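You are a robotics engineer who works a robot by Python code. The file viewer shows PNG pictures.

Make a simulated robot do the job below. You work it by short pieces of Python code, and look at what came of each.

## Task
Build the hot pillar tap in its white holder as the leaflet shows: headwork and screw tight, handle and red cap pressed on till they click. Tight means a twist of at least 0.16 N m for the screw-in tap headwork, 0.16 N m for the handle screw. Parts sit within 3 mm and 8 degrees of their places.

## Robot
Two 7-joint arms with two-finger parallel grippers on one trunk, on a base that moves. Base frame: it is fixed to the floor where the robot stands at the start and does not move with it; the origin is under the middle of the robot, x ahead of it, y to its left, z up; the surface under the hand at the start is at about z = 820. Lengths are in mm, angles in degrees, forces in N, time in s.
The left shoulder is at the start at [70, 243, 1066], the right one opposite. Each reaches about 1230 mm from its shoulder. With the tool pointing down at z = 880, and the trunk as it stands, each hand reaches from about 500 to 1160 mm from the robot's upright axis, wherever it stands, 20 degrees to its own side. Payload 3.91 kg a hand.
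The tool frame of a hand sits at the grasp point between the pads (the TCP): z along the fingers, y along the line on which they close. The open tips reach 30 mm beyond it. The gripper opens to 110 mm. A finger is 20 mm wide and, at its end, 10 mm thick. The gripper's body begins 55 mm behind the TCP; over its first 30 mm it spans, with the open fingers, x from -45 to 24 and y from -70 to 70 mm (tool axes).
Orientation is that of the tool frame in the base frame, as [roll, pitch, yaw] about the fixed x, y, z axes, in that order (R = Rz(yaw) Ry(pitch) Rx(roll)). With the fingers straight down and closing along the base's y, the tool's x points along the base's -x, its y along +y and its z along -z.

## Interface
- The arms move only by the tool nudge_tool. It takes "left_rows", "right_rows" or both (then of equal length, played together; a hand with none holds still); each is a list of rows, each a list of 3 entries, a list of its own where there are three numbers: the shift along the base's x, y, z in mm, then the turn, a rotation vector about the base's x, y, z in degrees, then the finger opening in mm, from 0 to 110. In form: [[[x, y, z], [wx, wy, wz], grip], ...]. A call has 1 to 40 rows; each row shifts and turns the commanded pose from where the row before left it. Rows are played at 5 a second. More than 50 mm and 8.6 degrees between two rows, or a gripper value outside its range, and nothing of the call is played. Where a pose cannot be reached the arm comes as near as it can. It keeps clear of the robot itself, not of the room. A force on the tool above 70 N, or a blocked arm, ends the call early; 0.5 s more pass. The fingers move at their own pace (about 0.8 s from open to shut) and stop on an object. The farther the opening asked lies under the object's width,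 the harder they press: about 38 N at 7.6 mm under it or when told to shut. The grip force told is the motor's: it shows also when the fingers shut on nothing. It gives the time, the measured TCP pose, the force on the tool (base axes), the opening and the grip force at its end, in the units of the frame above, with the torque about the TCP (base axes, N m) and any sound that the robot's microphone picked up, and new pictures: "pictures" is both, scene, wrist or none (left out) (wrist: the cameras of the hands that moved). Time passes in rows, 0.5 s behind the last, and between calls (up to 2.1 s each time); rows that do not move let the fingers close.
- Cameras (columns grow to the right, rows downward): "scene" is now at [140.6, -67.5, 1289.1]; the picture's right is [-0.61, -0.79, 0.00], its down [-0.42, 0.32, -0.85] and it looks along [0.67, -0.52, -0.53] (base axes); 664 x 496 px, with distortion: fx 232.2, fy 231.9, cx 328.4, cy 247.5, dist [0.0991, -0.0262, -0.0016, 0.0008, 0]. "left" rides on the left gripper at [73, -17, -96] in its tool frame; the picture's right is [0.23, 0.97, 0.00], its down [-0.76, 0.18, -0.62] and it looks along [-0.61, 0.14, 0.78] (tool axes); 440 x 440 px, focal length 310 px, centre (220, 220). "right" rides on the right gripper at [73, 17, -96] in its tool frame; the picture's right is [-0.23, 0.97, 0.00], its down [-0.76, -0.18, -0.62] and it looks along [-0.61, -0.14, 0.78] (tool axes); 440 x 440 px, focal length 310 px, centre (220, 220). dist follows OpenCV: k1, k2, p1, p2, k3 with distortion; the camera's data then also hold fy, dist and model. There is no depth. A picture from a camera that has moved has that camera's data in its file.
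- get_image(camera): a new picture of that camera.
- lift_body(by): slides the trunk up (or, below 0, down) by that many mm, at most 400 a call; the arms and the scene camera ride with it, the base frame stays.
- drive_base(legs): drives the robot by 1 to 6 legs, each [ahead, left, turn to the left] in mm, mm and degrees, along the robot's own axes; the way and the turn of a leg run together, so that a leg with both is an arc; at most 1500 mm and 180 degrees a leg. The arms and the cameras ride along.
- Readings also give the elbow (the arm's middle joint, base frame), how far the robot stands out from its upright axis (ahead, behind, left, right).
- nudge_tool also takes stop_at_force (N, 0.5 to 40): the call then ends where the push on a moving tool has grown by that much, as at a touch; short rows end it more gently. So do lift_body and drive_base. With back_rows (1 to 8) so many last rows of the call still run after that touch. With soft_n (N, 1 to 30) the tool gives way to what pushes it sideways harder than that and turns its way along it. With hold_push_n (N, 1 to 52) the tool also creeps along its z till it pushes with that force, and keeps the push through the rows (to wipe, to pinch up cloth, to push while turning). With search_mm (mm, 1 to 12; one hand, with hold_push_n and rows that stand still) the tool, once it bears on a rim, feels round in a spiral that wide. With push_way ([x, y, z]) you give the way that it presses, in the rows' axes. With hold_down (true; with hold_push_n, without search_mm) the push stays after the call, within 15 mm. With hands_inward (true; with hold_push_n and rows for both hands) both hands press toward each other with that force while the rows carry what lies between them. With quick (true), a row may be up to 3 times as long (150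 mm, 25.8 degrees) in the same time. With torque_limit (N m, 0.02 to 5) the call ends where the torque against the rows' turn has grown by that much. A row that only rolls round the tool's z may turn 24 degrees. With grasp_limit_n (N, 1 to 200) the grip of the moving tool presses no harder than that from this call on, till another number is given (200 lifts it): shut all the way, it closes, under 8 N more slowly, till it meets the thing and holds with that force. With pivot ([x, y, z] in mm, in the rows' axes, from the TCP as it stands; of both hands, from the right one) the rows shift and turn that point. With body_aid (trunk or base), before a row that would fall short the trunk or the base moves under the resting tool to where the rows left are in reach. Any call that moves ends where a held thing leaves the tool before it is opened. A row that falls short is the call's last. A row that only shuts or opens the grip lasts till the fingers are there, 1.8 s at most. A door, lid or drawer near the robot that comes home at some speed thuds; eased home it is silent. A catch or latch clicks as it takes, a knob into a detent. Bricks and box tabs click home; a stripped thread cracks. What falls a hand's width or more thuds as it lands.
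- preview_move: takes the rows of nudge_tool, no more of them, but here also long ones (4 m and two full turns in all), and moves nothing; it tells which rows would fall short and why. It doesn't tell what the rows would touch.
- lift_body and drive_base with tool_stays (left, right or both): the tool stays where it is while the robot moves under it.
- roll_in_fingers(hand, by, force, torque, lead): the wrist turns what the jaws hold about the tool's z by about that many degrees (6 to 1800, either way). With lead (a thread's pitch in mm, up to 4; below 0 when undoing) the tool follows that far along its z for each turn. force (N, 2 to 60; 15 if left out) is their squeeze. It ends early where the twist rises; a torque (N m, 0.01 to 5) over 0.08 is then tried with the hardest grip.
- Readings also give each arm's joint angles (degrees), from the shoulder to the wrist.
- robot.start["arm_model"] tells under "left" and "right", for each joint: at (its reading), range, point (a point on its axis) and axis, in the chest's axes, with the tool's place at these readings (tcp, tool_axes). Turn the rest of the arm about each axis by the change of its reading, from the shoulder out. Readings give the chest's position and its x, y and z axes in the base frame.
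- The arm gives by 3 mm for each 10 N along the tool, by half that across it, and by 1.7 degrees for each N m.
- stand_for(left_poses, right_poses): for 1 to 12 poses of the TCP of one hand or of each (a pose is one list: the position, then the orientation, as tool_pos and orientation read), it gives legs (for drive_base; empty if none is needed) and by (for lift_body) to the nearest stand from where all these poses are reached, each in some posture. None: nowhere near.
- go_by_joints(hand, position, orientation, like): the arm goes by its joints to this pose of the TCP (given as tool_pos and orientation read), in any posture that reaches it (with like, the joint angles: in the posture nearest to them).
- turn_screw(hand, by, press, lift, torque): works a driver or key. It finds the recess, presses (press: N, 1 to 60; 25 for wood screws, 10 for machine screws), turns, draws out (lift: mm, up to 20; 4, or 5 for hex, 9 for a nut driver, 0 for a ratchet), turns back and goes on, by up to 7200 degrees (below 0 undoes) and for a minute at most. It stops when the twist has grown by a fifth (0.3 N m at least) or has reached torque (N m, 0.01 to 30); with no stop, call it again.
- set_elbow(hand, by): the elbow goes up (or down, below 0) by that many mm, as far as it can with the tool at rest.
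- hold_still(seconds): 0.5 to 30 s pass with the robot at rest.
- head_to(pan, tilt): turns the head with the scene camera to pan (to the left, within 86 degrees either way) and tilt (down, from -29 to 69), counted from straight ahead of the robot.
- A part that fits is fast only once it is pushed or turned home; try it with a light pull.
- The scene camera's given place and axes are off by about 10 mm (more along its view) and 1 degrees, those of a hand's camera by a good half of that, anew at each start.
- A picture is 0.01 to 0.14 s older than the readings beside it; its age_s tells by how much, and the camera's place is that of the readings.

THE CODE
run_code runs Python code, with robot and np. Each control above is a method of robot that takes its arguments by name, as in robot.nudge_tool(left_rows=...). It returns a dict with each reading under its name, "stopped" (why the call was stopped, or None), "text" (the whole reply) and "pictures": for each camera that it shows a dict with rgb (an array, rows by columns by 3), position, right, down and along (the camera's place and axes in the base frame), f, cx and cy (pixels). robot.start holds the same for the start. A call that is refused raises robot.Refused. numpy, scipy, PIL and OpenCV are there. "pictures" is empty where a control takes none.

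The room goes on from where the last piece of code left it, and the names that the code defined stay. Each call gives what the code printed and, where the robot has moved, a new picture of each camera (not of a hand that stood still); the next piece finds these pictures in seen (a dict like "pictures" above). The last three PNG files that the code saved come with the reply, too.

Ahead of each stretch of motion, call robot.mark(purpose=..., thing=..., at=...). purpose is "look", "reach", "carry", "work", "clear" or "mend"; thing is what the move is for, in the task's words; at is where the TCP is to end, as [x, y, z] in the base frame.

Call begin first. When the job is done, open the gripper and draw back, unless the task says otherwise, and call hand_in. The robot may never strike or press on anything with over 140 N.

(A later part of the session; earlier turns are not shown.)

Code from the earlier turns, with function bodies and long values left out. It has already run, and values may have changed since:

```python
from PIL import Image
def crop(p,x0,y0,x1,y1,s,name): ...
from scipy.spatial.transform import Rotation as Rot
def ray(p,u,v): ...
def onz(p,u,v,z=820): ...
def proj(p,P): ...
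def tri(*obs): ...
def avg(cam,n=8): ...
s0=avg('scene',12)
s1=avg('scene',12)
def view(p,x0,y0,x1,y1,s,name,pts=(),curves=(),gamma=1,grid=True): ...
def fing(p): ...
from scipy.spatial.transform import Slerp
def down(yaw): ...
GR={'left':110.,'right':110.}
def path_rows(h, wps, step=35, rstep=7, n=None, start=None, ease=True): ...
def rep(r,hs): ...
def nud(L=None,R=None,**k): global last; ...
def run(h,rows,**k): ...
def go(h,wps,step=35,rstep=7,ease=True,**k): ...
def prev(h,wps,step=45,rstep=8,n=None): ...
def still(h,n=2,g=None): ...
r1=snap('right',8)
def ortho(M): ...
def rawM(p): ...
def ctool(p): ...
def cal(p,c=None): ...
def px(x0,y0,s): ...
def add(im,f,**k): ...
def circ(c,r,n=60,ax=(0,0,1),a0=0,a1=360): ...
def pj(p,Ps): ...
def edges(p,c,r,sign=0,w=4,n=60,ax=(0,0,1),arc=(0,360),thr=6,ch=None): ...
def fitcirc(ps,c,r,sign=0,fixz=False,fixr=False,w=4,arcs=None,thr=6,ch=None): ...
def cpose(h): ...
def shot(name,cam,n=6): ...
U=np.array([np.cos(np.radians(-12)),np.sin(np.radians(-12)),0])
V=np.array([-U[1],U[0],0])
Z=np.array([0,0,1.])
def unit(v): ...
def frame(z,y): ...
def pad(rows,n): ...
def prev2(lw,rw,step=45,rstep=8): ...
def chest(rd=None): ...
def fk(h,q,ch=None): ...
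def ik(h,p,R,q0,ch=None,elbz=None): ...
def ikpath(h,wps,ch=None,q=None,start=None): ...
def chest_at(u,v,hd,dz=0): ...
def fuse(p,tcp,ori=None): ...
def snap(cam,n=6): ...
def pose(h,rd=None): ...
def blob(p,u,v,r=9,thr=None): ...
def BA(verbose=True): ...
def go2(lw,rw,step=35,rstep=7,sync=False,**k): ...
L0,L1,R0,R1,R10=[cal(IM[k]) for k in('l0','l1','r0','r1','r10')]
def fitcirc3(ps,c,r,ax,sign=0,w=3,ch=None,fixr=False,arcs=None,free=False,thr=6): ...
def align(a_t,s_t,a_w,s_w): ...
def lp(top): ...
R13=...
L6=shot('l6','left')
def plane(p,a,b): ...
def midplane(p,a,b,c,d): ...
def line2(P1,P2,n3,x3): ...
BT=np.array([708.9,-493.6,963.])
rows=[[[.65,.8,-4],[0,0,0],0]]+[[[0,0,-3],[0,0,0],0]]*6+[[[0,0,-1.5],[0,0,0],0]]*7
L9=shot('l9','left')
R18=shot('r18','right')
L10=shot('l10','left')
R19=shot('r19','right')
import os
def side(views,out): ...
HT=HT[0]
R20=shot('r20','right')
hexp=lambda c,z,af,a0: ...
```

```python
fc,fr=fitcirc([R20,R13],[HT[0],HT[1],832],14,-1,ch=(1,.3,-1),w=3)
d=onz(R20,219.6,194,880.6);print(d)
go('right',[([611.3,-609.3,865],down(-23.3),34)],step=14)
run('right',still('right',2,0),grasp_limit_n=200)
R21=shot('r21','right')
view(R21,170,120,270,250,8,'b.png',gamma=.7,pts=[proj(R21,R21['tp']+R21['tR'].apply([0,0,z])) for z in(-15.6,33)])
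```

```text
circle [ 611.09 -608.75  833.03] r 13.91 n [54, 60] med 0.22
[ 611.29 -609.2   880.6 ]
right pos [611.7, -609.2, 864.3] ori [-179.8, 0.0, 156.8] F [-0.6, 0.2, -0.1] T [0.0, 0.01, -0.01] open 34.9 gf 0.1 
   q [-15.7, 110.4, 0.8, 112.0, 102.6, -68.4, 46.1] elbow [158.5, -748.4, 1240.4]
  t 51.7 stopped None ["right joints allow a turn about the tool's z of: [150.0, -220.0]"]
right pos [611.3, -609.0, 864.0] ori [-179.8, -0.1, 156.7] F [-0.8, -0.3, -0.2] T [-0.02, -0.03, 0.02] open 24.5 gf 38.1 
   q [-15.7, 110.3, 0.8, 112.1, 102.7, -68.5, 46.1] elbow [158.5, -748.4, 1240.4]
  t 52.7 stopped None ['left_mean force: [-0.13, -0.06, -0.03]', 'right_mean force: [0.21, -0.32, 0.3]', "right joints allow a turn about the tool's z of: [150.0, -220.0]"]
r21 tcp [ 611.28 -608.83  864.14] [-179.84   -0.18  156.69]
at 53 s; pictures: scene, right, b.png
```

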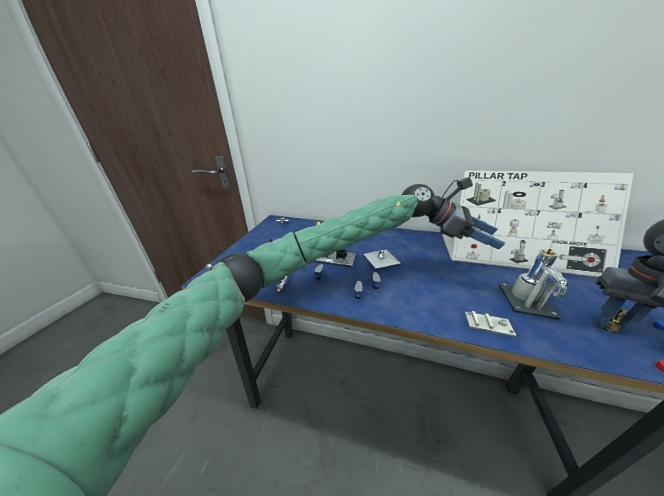

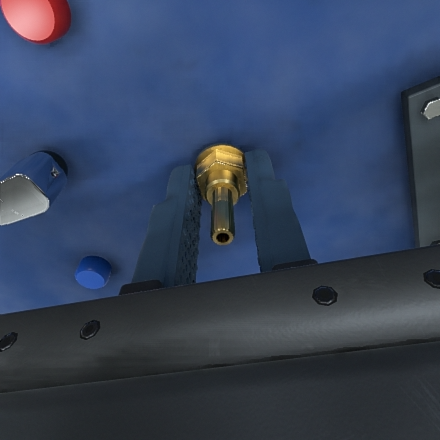

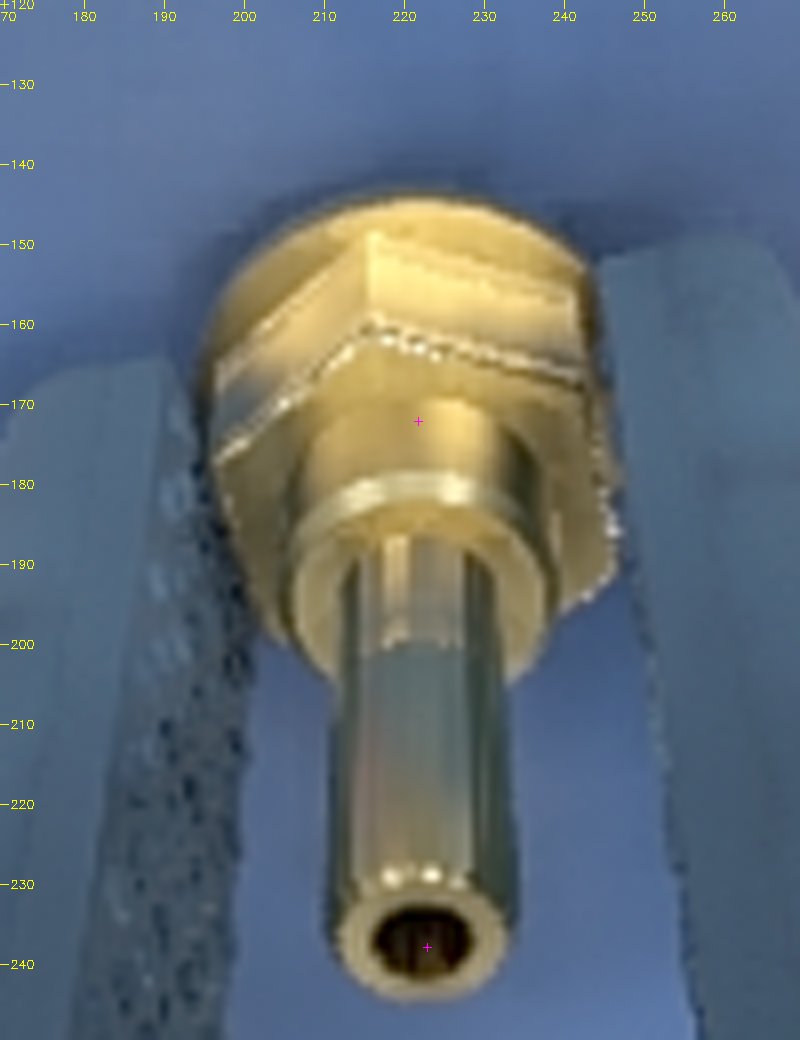

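```python
robot.mark(purpose='carry',thing='screw-in tap headwork',at=[709,-493,1005])
go('right',[([611.3,-609,900],),([625,-595,985],down(-15)),([675,-535,1032],down(-5)),([708.9,-493.4,1026],down(0))],step=30)
L11=shot('l11','left');R22=shot('r22','right')
ax=lambda p,zs:[p['tp']+p['tR'].apply([0,0,z]) for z in zs]
side([((L11,190,0,280,110,8),dict(gamma=.8,pts=pj(L11,ax(R22,(31,44))),curves=[pj(L11,circ(ax(R22,[44])[0],10.4)),pj(L11,circ(BT,17))])),((R22,180,110,260,250,7),dict(gamma=.8,pts=pj(R22,ax(R22,(-16.5,31))),curves=[pj(R22,circ(BT,17)),pj(R22,circ(ax(R22,[31.5])[0],14))]))],'a.png')
```

```text
right pos [709.6, -495.2, 1026.7] ori [179.8, 0.1, 180.0] F [-0.6, 0.1, -1.5] T [0.04, -0.01, -0.02] open 24.5 gf 37.7 
   q [-26.4, 125.8, 21.9, 105.0, 118.9, -73.7, 26.1] elbow [247.9, -673.0, 1344.6]
  t 55.3 stopped None ["right joints allow a turn about the tool's z of: [160.0, -200.0]"]
l11 tcp [ 749.15 -368.24  993.3 ] [ 178.67  -69.14 -106.33]
r22 tcp [ 708.88 -494.82 1026.76] [179.75   0.04 179.98]
at 55 s; pictures: scene, right, t.png, a.png
```

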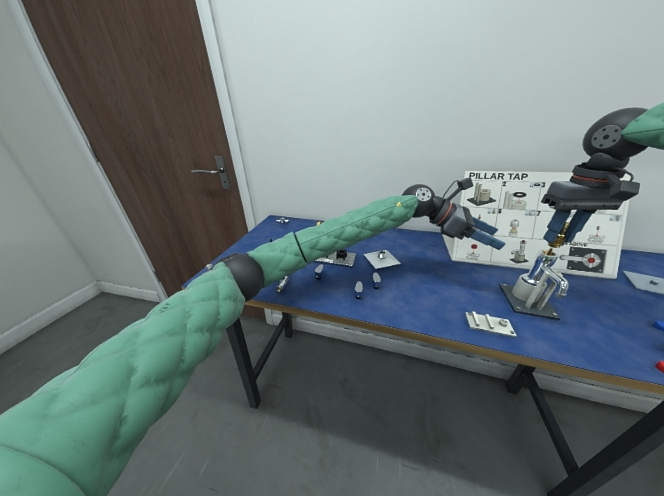

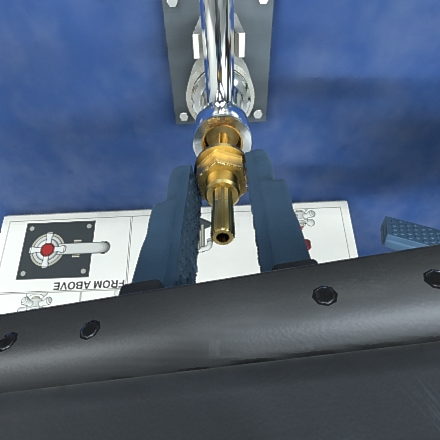

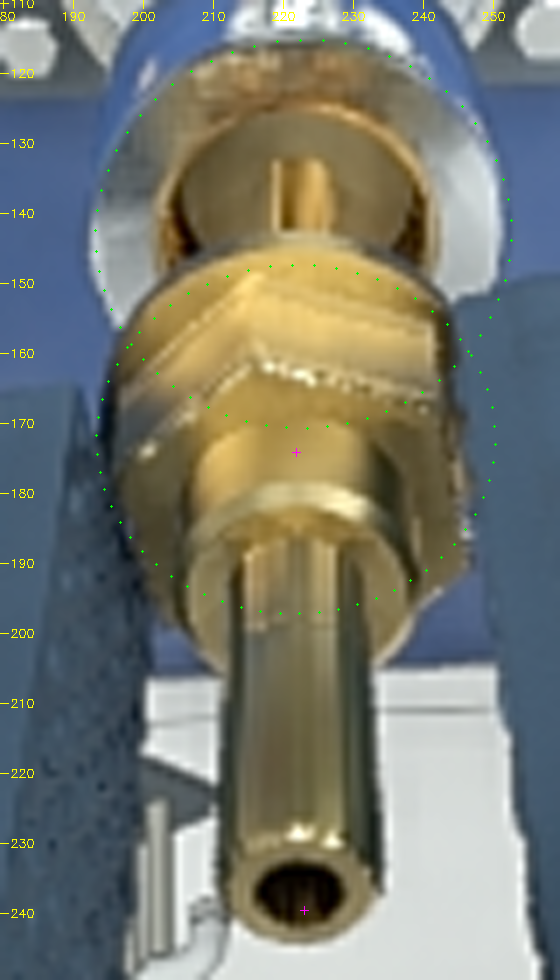

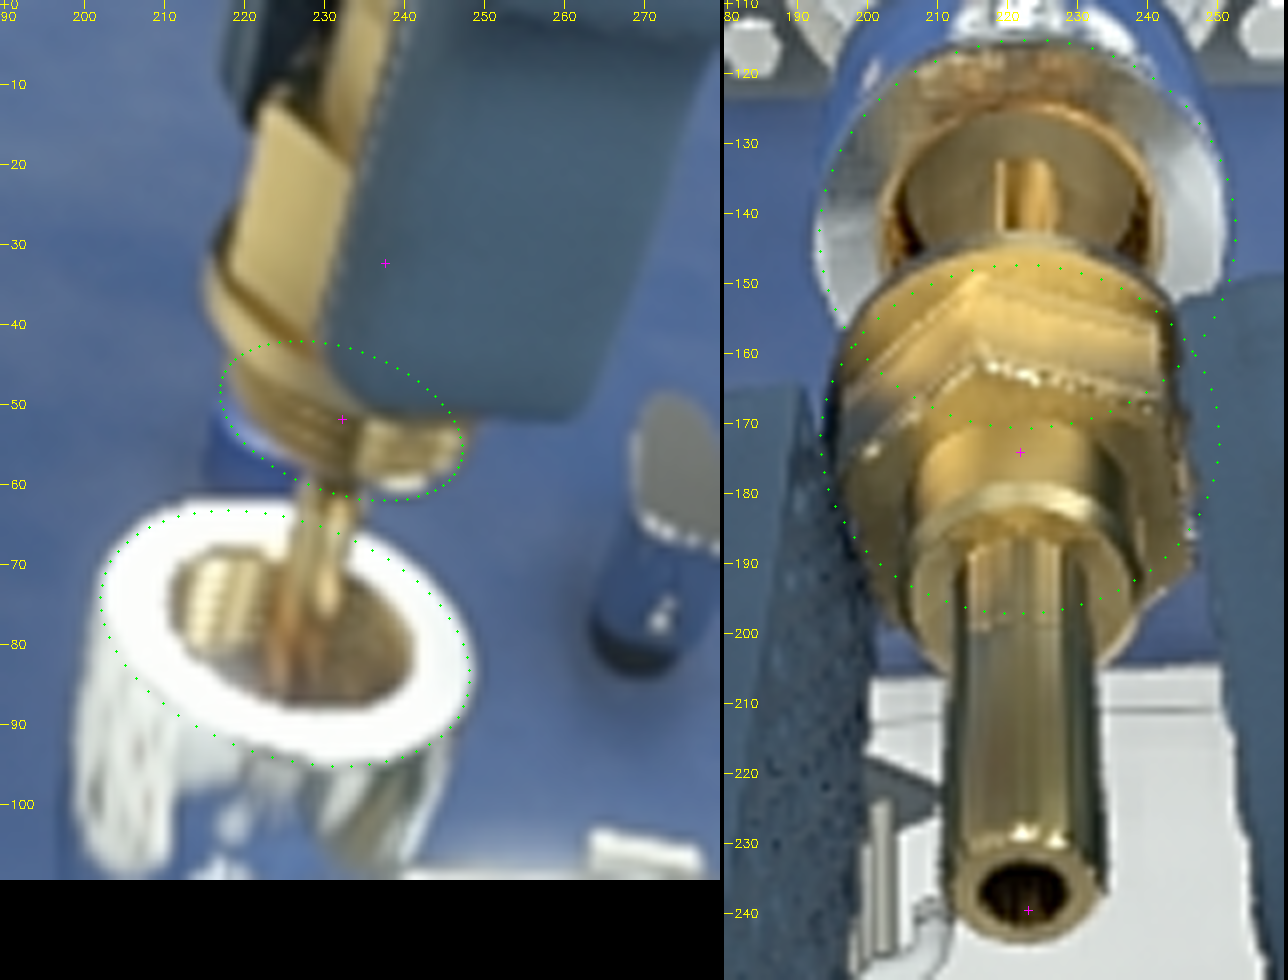

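```python
_view=view
def side(views,out):
    import io
    ims=[]
    for a,k in views:
        view(*a,'/tmp/t.bmp',**k);ims.append(np.array(Image.open('/tmp/t.bmp')))
    h=max(i.shape[0] for i in ims)
    Image.fromarray(np.hstack([np.pad(i,((0,h-i.shape[0]),(0,4),(0,0))) for i in ims])).save(out)
rows=[[[.6,.9,-3],[0,0,0],0]]+[[[0,0,-2.5],[0,0,0],0]]*6+[[[0,0,-1.5],[0,0,0],0]]*9
run('right',rows,stop_at_force=5)
L12=shot('l12','left');R23=shot('r23','right')
side([((L12,190,0,280,110,8),dict(gamma=.8,curves=[pj(L12,circ(ax(R23,[44])[0],10.4)),pj(L12,circ(BT,17))])),((R23,180,110,260,250,7),dict(gamma=.8,pts=pj(R23,ax(R23,(-16.5,31))),curves=[pj(R23,circ(BT,17))]))],'a.png')
```

```text
right pos [708.6, -493.1, 1006.8] ori [179.8, 0.1, 180.0] F [-0.5, 0.8, -0.2] T [-0.08, 0.02, 0.01] open 24.5 gf 38.0 
   q [-27.8, 125.7, 21.6, 105.6, 117.9, -72.0, 26.6] elbow [254.2, -676.9, 1341.7]
  t 58.1 stopped stopped in row 11 (right hand): the force on the tool changed by as much as was asked; the commanded pose now lies on the row's line, as far along as the tool got ["right joints allow a turn about the tool's z of: [160.0, -200.0]", "stopped in row 11 (right hand): the force on the tool changed by as much as was asked; the commanded pose now lies on the row's line, as far along as the tool got"]
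l12 tcp [ 749.41 -368.05  993.1 ] [ 178.6   -69.14 -106.3 ]
r23 tcp [ 709.11 -493.09 1006.57] [ 179.82    0.01 -179.99]
at 58 s; pictures: scene, right, a.png
```

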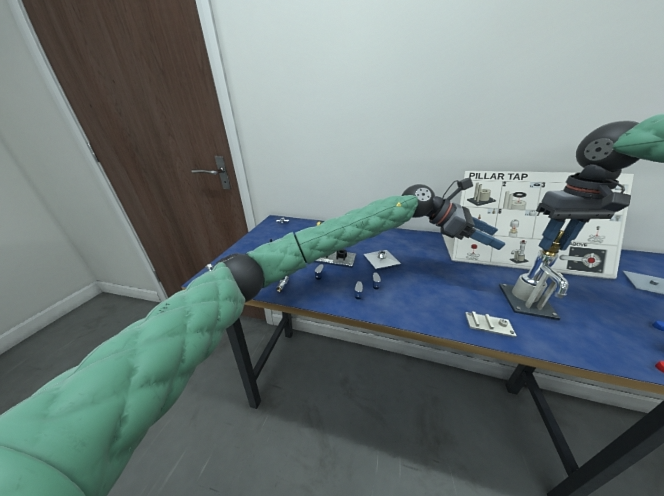

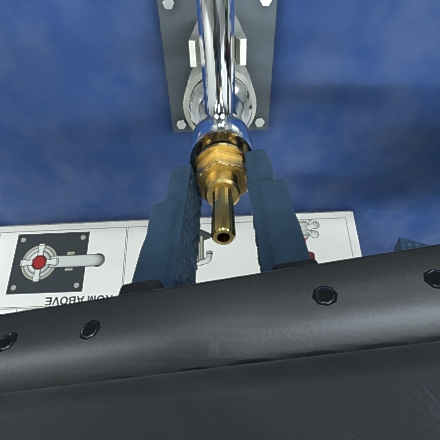

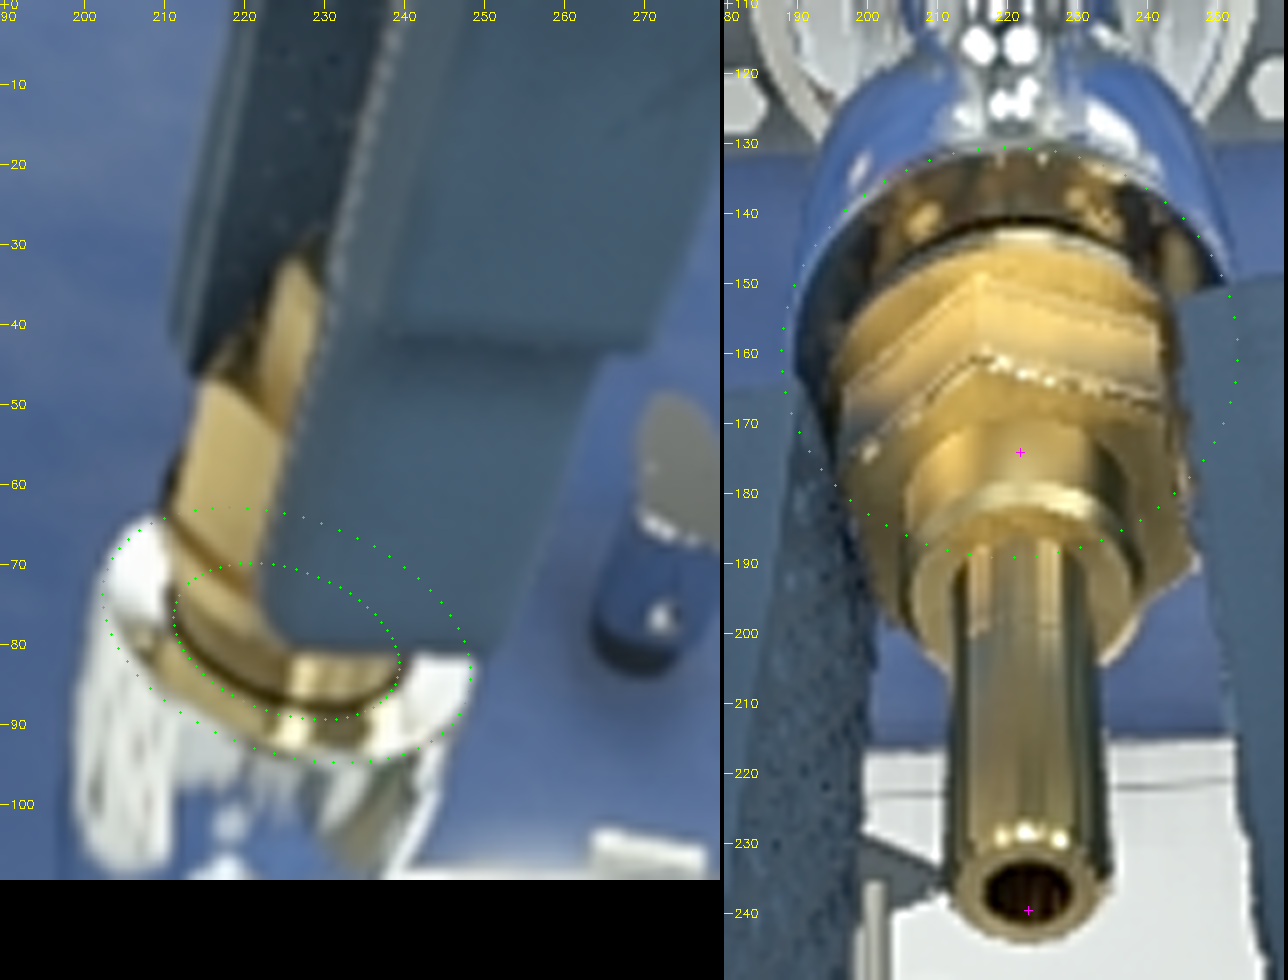

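```python
robot.mark(purpose='work',thing='screw-in tap headwork',at=[709,-493,997])
run('right',[[[0,0,0],[0,0,-15],0]]*10,hold_push_n=5,torque_limit=0.25)
L13=shot('l13','left');R24=shot('r24','right')
side([((L13,190,0,280,110,8),dict(gamma=.8,curves=[pj(L13,circ(BT,17))])),((R24,180,110,260,250,7),dict(gamma=.8,pts=pj(R24,ax(R24,(-16.5,31))),curves=[pj(R24,circ(BT,17))]))],'a.png')
```

```text
right pos [709.1, -492.9, 1006.0] ori [179.9, 0.3, 29.7] F [-1.0, 0.8, 3.9] T [0.08, 0.04, 0.05] open 24.5 gf 38.3 
   q [-22.6, 147.6, -1.2, 105.6, 142.4, -53.7, 159.7] elbow [279.2, -533.1, 1476.1]
  t 60.6 stopped None ["right joints allow a turn about the tool's z of: [10.0, -350.0]"]
l13 tcp [ 749.64 -367.96  993.07] [ 178.59  -69.15 -106.24]
r24 tcp [ 708.98 -493.17 1005.61] [179.9    0.23  29.67]
at 61 s; pictures: scene, right, a.png
```

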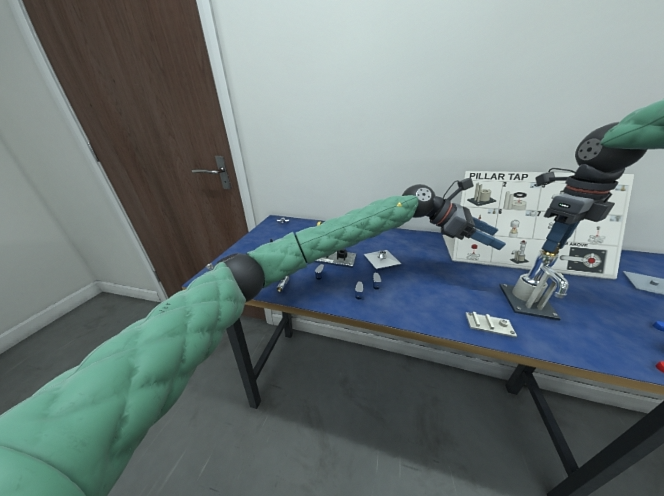

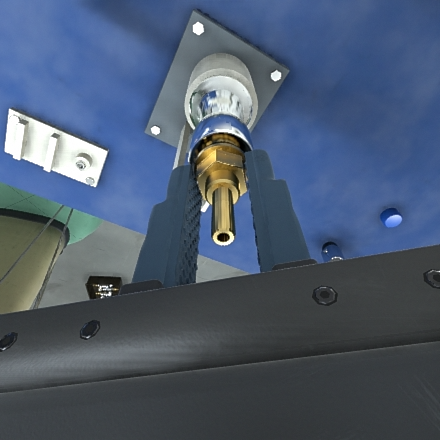

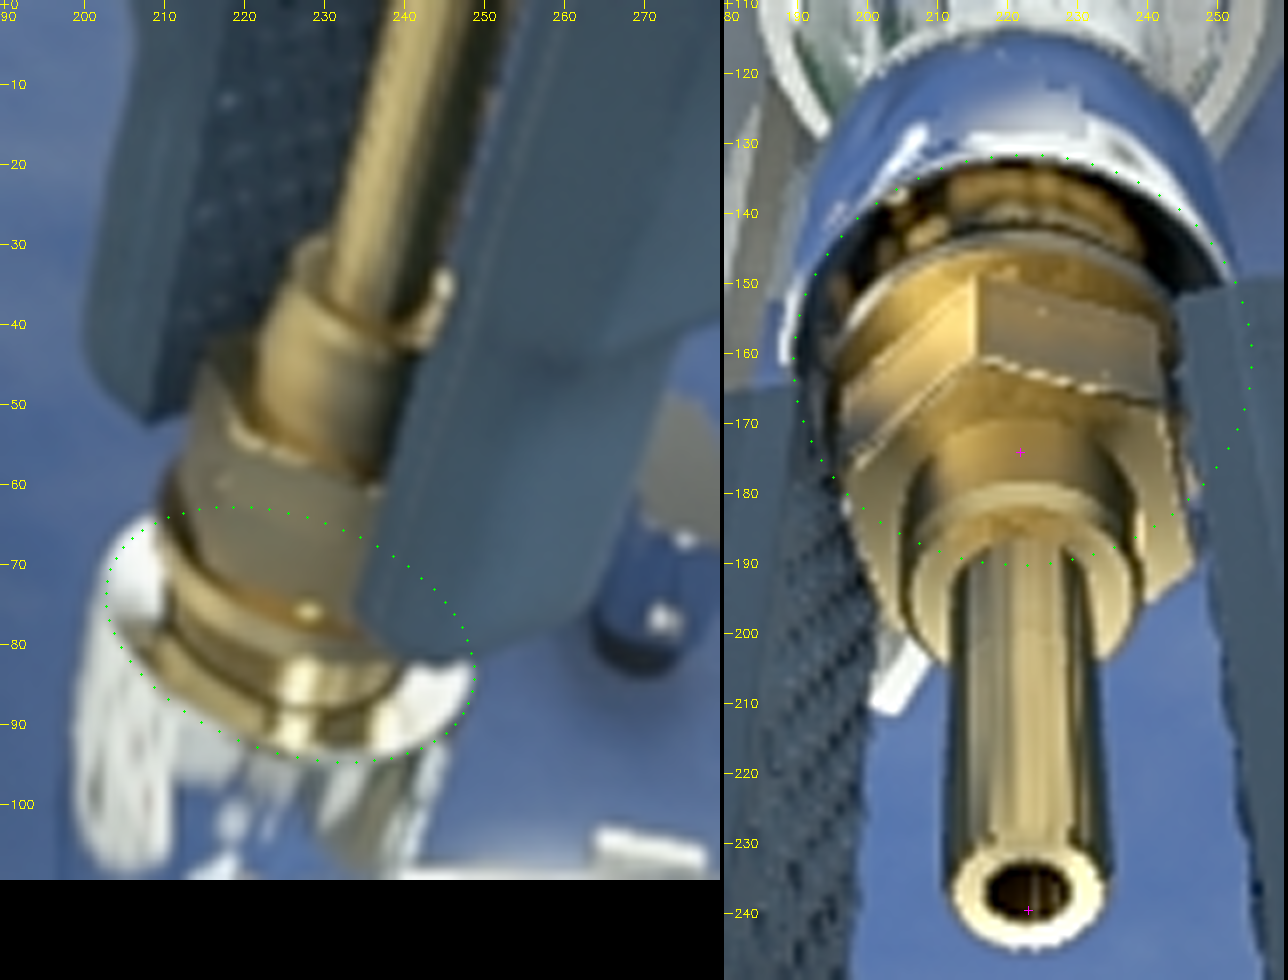

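```python
last=robot.roll_in_fingers(hand='right',by=720,force=20,torque=0.28,lead=1.8);rep(last,['right']);GR['right']=last['right_opening']
L14=shot('l14','left');R25=shot('r25','right')
side([((L14,190,0,280,110,8),dict(gamma=.8,curves=[pj(L14,circ(BT,17))])),((R25,180,110,260,250,7),dict(gamma=.8,pts=pj(R25,ax(R25,(-16.5,31))),curves=[pj(R25,circ(BT,17))]))],'a.png')
```

```text
right pos [708.5, -493.3, 1002.1] ori [-179.4, 0.0, -150.0] F [0.0, 0.4, -0.3] T [-0.02, -0.02, 0.02] open 38.9 gf 0.1 
   q [-33.0, 120.1, 30.9, 106.0, 111.6, -77.7, 0.1] elbow [252.2, -700.0, 1290.0]
  t 97.5 stopped None ['left_mean force: [-0.24, -0.08, 0.51]', 'right_mean force: [0.0, 0.33, 0.89]', 'fingers rolled: 720.0', 'strokes: 6']
l14 tcp [ 749.34 -368.05  993.2 ] [ 178.6   -69.14 -106.3 ]
r25 tcp [ 708.85 -492.61 1002.28] [-179.37   -0.03 -149.99]
at 98 s; pictures: scene, right, a.png
```

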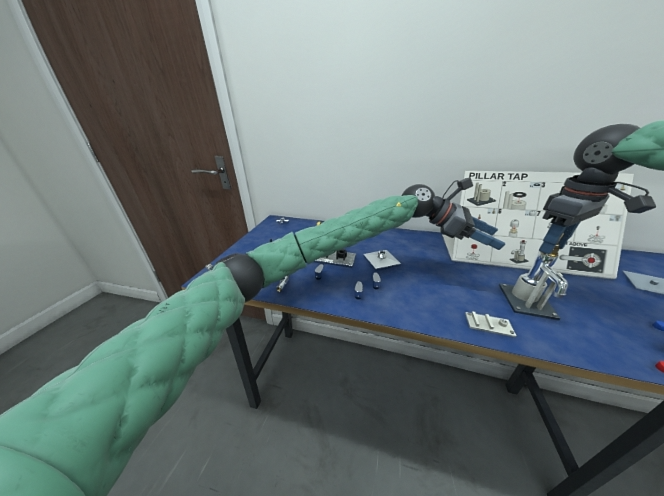

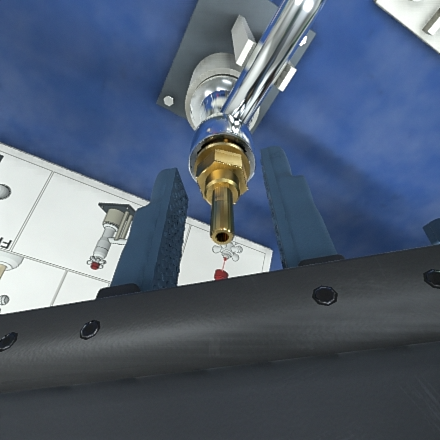

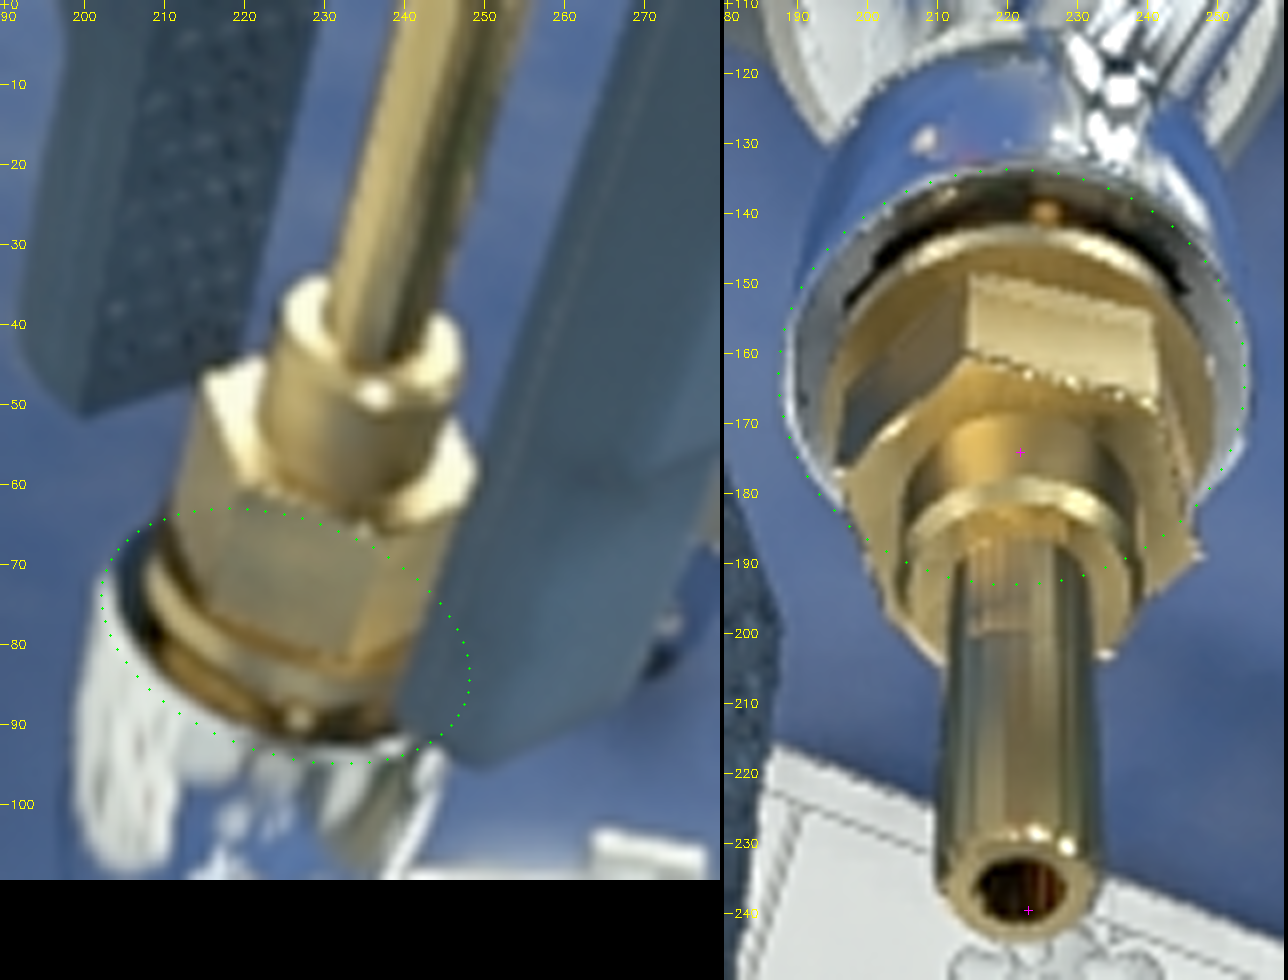

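```python
last=robot.roll_in_fingers(hand='right',by=1440,force=20,torque=0.28,lead=1.8);rep(last,['right']);GR['right']=last['right_opening']
L15=shot('l15','left');R26=shot('r26','right')
side([((L15,190,0,280,110,8),dict(gamma=.8,curves=[pj(L15,circ(BT,17))])),((R26,180,110,260,250,7),dict(gamma=.8,pts=pj(R26,ax(R26,(-16.5,31))),curves=[pj(R26,circ(BT,17))]))],'a.png')
```

```text
right pos [708.9, -494.6, 999.5] ori [-179.5, -0.6, -143.9] F [0.5, 0.0, 0.4] T [-0.01, 0.0, 0.01] open 38.7 gf 0.0 
   q [-33.2, 120.3, 30.6, 106.1, 111.6, -77.8, -5.9] elbow [254.0, -699.8, 1290.4]
  t 129.2 stopped the twist at the wrist rose to the torque asked for ['left_mean force: [0.11, 0.17, 0.18]', 'right_mean force: [-0.26, 0.43, -0.26]', 'fingers rolled: 594.0', 'strokes: 6', 'stopped: the twist at the wrist rose to the torque asked for']
l15 tcp [ 749.41 -368.02  993.2 ] [ 178.61  -69.14 -106.31]
r26 tcp [ 708.28 -494.41  999.5 ] [-179.45   -0.61 -143.86]
at 129 s; pictures: scene, right, a.png
```

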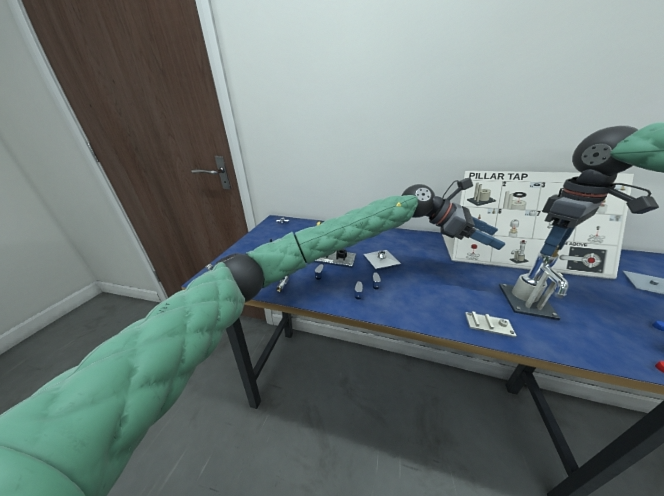

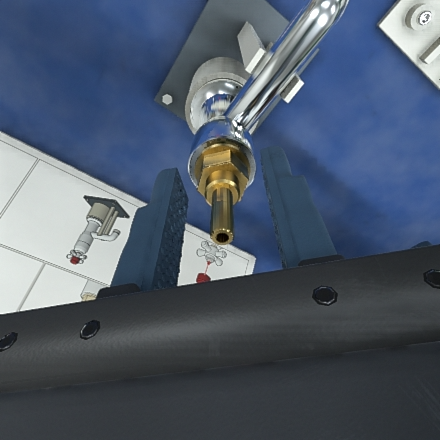

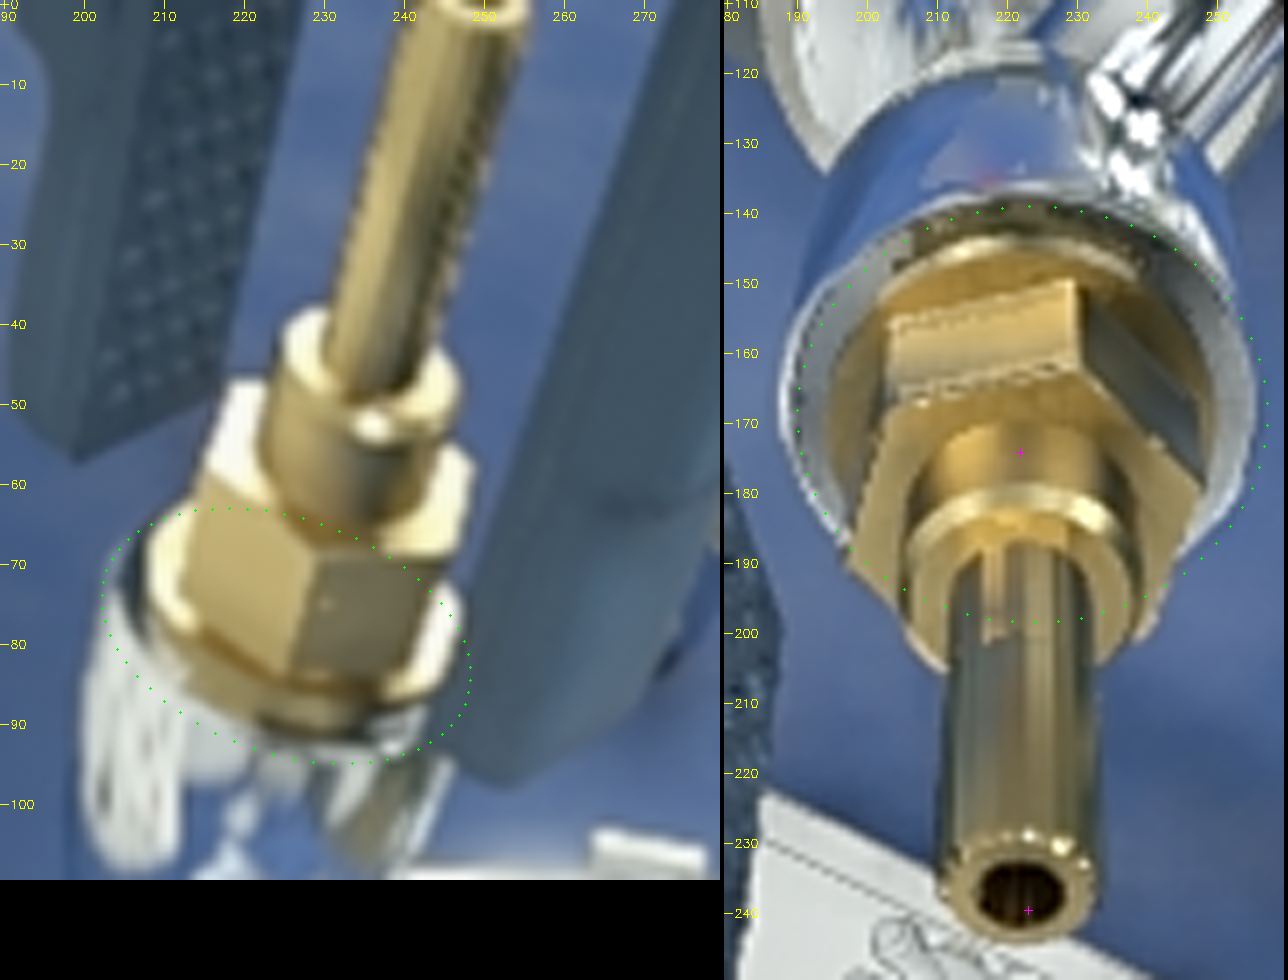

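```python
view(L15,360,70,440,200,8,'a.png',gamma=.8)
for q in((375,131),(388,175),(439,187)):
    P=onz(L15,*q,0);print(q,P,P@U,P@V)
for z in (250,300,350):
    P=onz(L15,410,92,z);print(z,P@U,P@V)
for q in((191,246),(245,266),(215,262)):
    for z in(0,400):P=onz(L1,*q,z);print(q,z,P@U,P@V)
S0=cal(s0)
for k,q in dict(shroud=(452,184.5),handle=(23.5,269),dend=(98,254),dtip=(177,244),l2a=(517,215.5),l2b=(575,198),ball=(483,214),nut=(491.5,220)).items():
    P=onz(S0,*q,825);print(k,P,P@U,P@V)
view(R26,0,130,270,310,5,'b.png')
```

```text
(375, 131) [ -697.63 -1386.1      0.  ] -394.1977416677274 -1500.8606344013983
(388, 175) [ -609.87 -1064.51     0.  ] -375.22148967531535 -1168.0455759151953
(439, 187) [-916.06 -965.84    0.  ] -695.2369966917979 -1135.1922310749728
250 -440.49922409412113 -1551.2975951975914
300 -365.53241316583427 -1468.2362671320036
350 -290.56560223754764 -1385.1749390664156
(191, 246) 0 -1203.5954091093345 -1397.9282822178698
(191, 246) 400 -328.8855235991873 -838.3283235544646
(245, 266) 0 -1182.0100052375046 -2049.5207461459804
(245, 266) 400 -315.9686612196112 -1228.2459843081845
(215, 262) 0 -1351.090252866038 -1798.9339524073805
(215, 262) 400 -417.1475088654785 -1078.2930277603175
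shroud [  804.11 -1487.01   825.  ] 1095.7082559732742 -1287.3263743975
handle [1173.57  280.18  825.  ] 1089.6758164552598 518.0583492700067
dend [1146.1   117.26  825.  ] 1096.6753376571705 352.9901407493018
dtip [1065.67  -88.51  825.  ] 1060.7899897763657 134.98806118266455
l2a [  415.6  -1290.76   825.  ] 674.8826275227883 -1176.1495235876566
l2b [  330.28 -1696.33   825.  ] 675.7533044773555 -1590.5898267645748
ball [  508.66 -1204.31   825.  ] 747.9377604704412 -1072.233358575647
nut [  460.4  -1169.26   825.  ] 693.4411809587286 -1047.9882069836137
at 129 s; pictures: a.png, b.png
```

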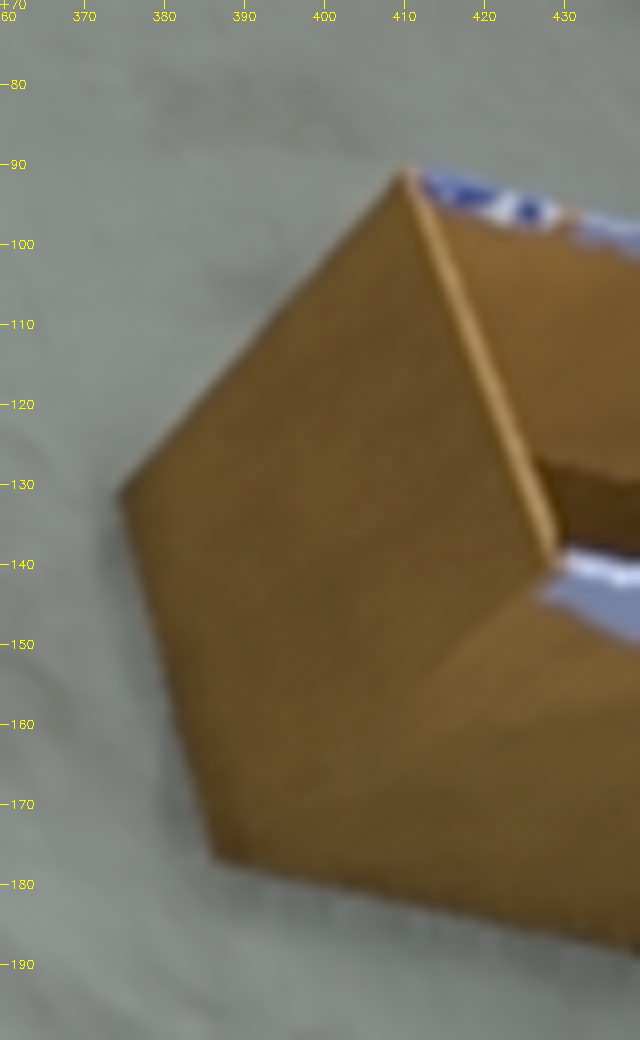

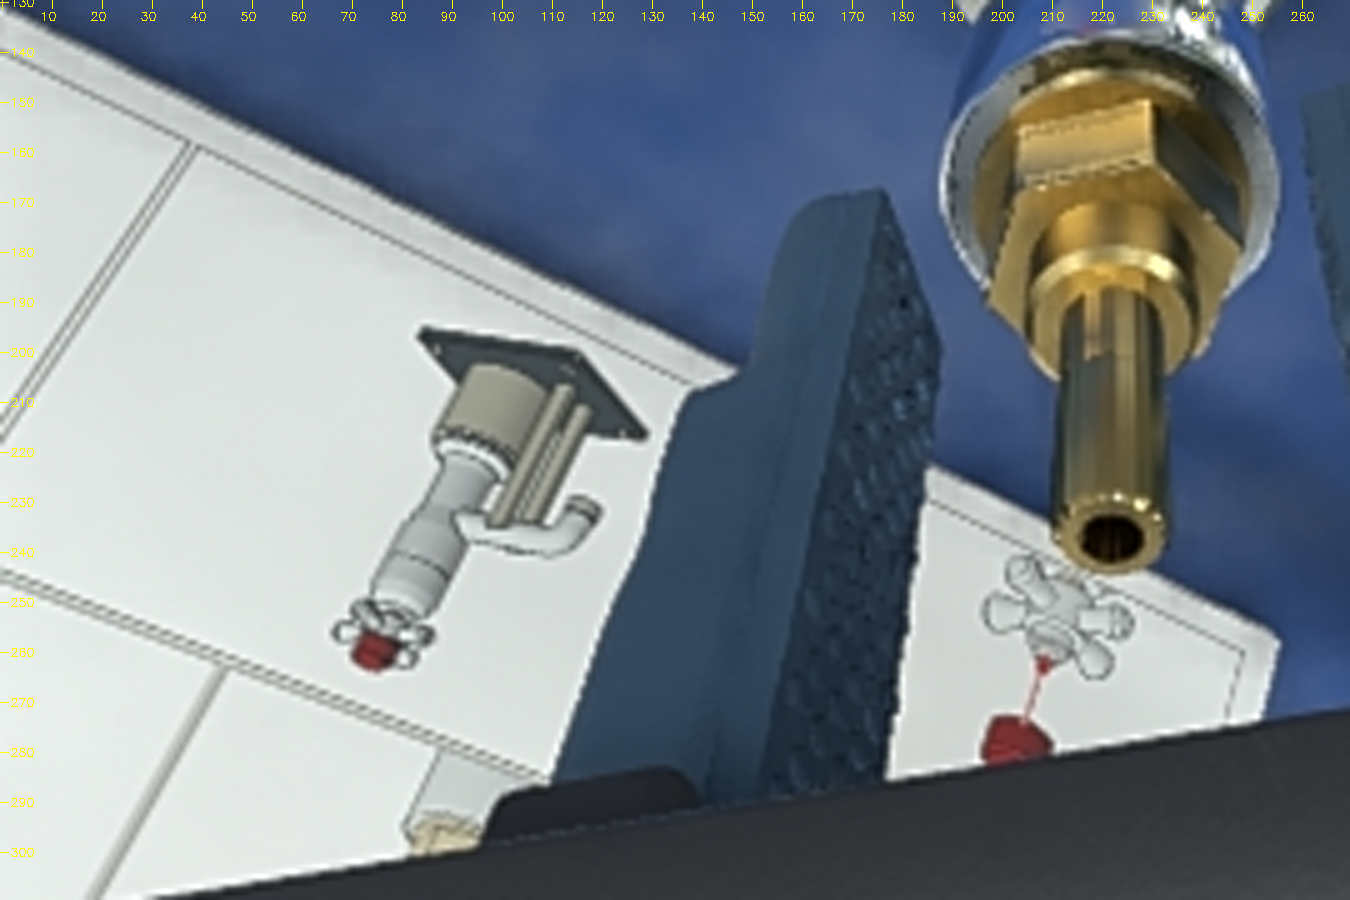

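```python
SPT=np.array([708.8,-493.6,1015.3])
rw=[([708.5,-494.3,1062],None,42),([660,-540,1120],down(12),50),([620,-560,1130],down(0),56)]
tp,tR=pose('left')
lw=[([745,-300,1080],Slerp([0,1],Rot.concatenate([tR,down(78)]))(.4),70),([720,-130,1150],down(78),70)]
_=prev2(lw,rw)
robot.mark(purpose='clear',thing='screw-in tap headwork',at=[620,-560,1130])
go2(lw,rw,sync=True)
robot.mark(purpose='look',thing='chrome shroud',at=[620,-560,1130])
last=robot.head_to(pan=-22,tilt=28)
S3=shot('s3','scene',10)
q=proj(S3,[804,-1487,835]);print(q)
view(S3,440,150,664,330,6,'a.png',gamma=.8)
```

```text
9 6 rows: every row is in reach
left pos [720.2, -129.2, 1150.8] ori [179.9, -0.2, -102.1] F [-1.5, 0.6, 0.2] T [0.02, -0.01, 0.01] open 70.5 gf 0.0 
   q [112.1, 15.2, -87.9, 90.0, -68.7, 97.1, -25.5] elbow [562.9, 349.3, 1268.2]
right pos [621.9, -559.8, 1130.2] ori [-180.0, 0.3, 179.7] F [0.5, 0.1, -0.5] T [-0.04, 0.03, 0.02] open 56.0 gf 0.1 
   q [-11.0, 112.6, 23.8, 107.6, 114.1, -93.4, 25.6] elbow [146.8, -736.9, 1280.5]
  t 132.1 stopped None ["left joints allow a turn about the tool's z of: [150.0, -230.0]", "right joints allow a turn about the tool's z of: [170.0, -200.0]"]
[555.96 214.26]
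at 133 s; pictures: scene, right, left, a.png
```

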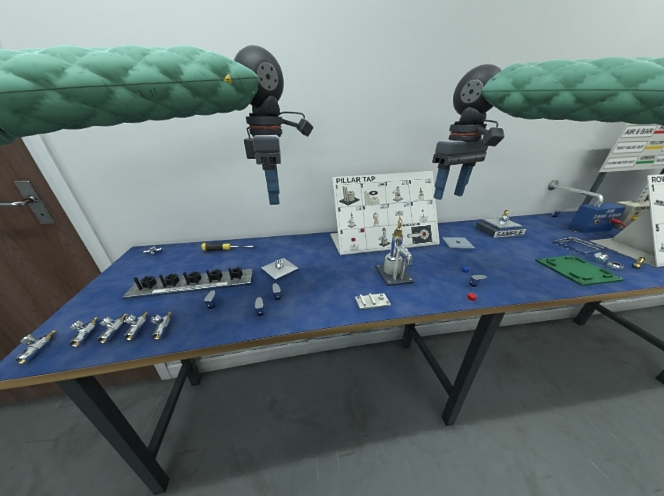

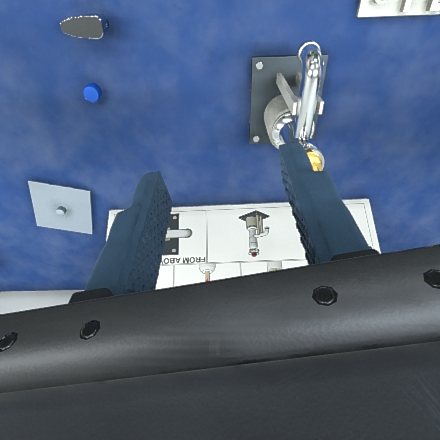

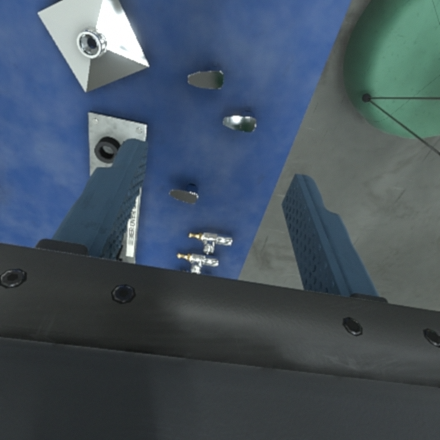

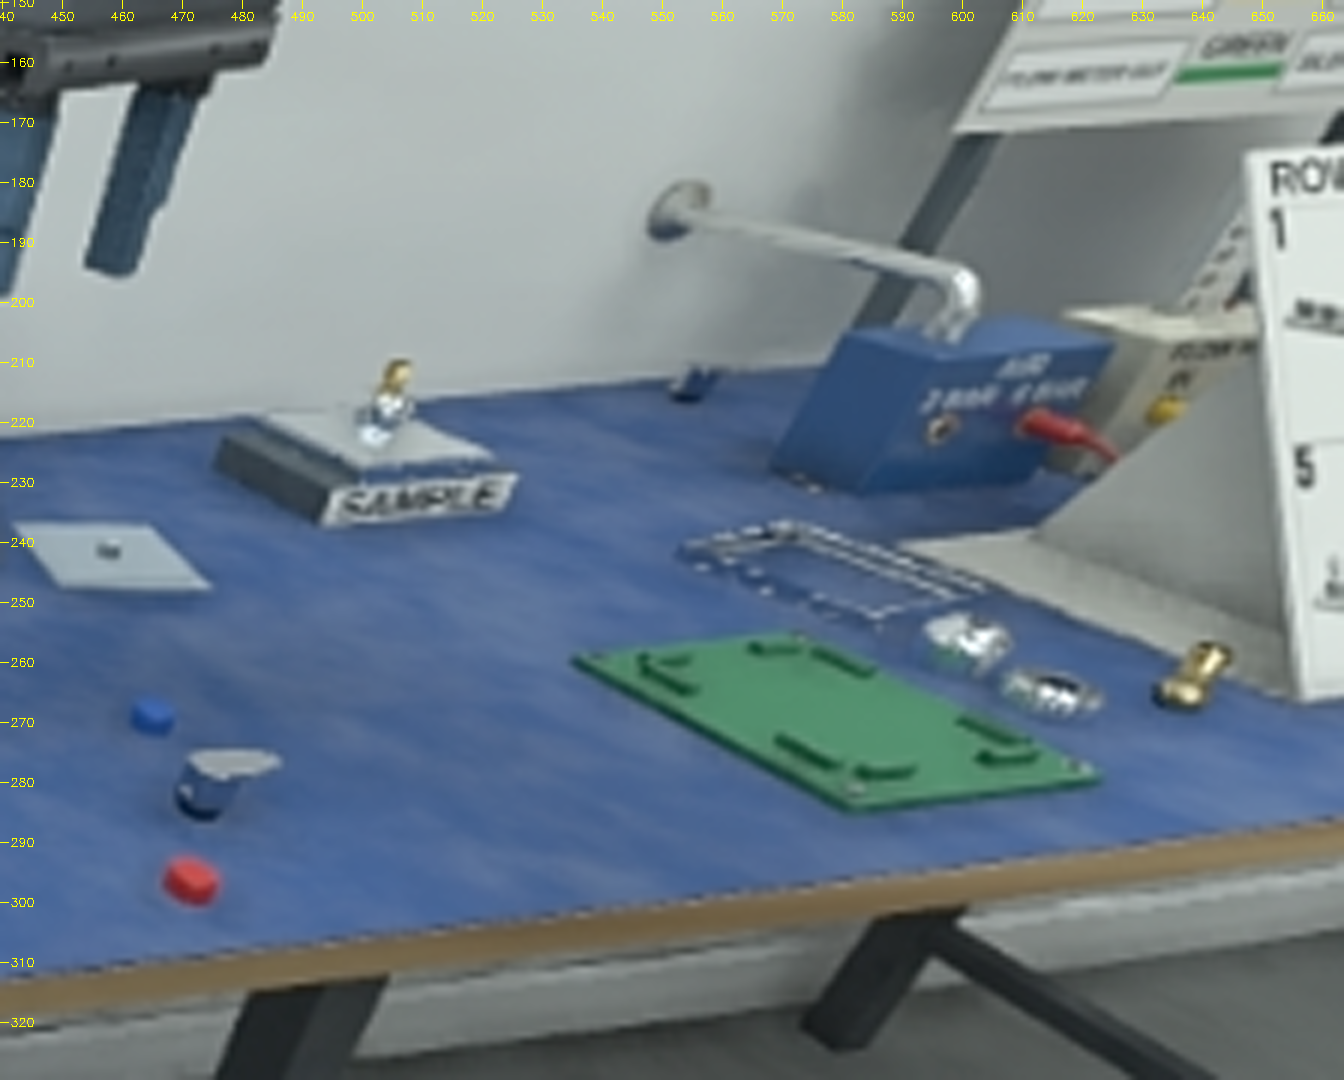

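```python
S3=shot('s3','scene',24);S0=cal(s0)
P=onz(S3,554,215.3,820);print(P,P@U,P@V)
cv=lambda p,P,r,h:[pj(p,circ(P,r,24)),pj(p,circ(P+Z*h,r,24))]
P0=onz(S0,451.5,184.3,820)
side([((S3,540,200,570,228,20),dict(gamma=.8,curves=cv(S3,P,17,24))),((S0,438,170,468,198,20),dict(gamma=.8,curves=cv(S0,P0,17,24)))],'a.png')
P2=onz(S3,598.5,259,820);print(P2,P2@U,P2@V)
side([((S3,580,240,630,278,14),dict(gamma=1,curves=cv(S3,P2,17,24))),((S0,470,200,505,228,18),dict(gamma=1))],'b.png')
view(S0,540,160,664,230,10,'c.png',gamma=.8)
```

```text
[  819.82 -1511.57   820.  ] 1116.1745818725115 -1308.0871901417477
[  510.06 -1195.54   820.  ] 747.479300069688 -1063.3651149035559
at 133 s; pictures: a.png, b.png, c.png
```

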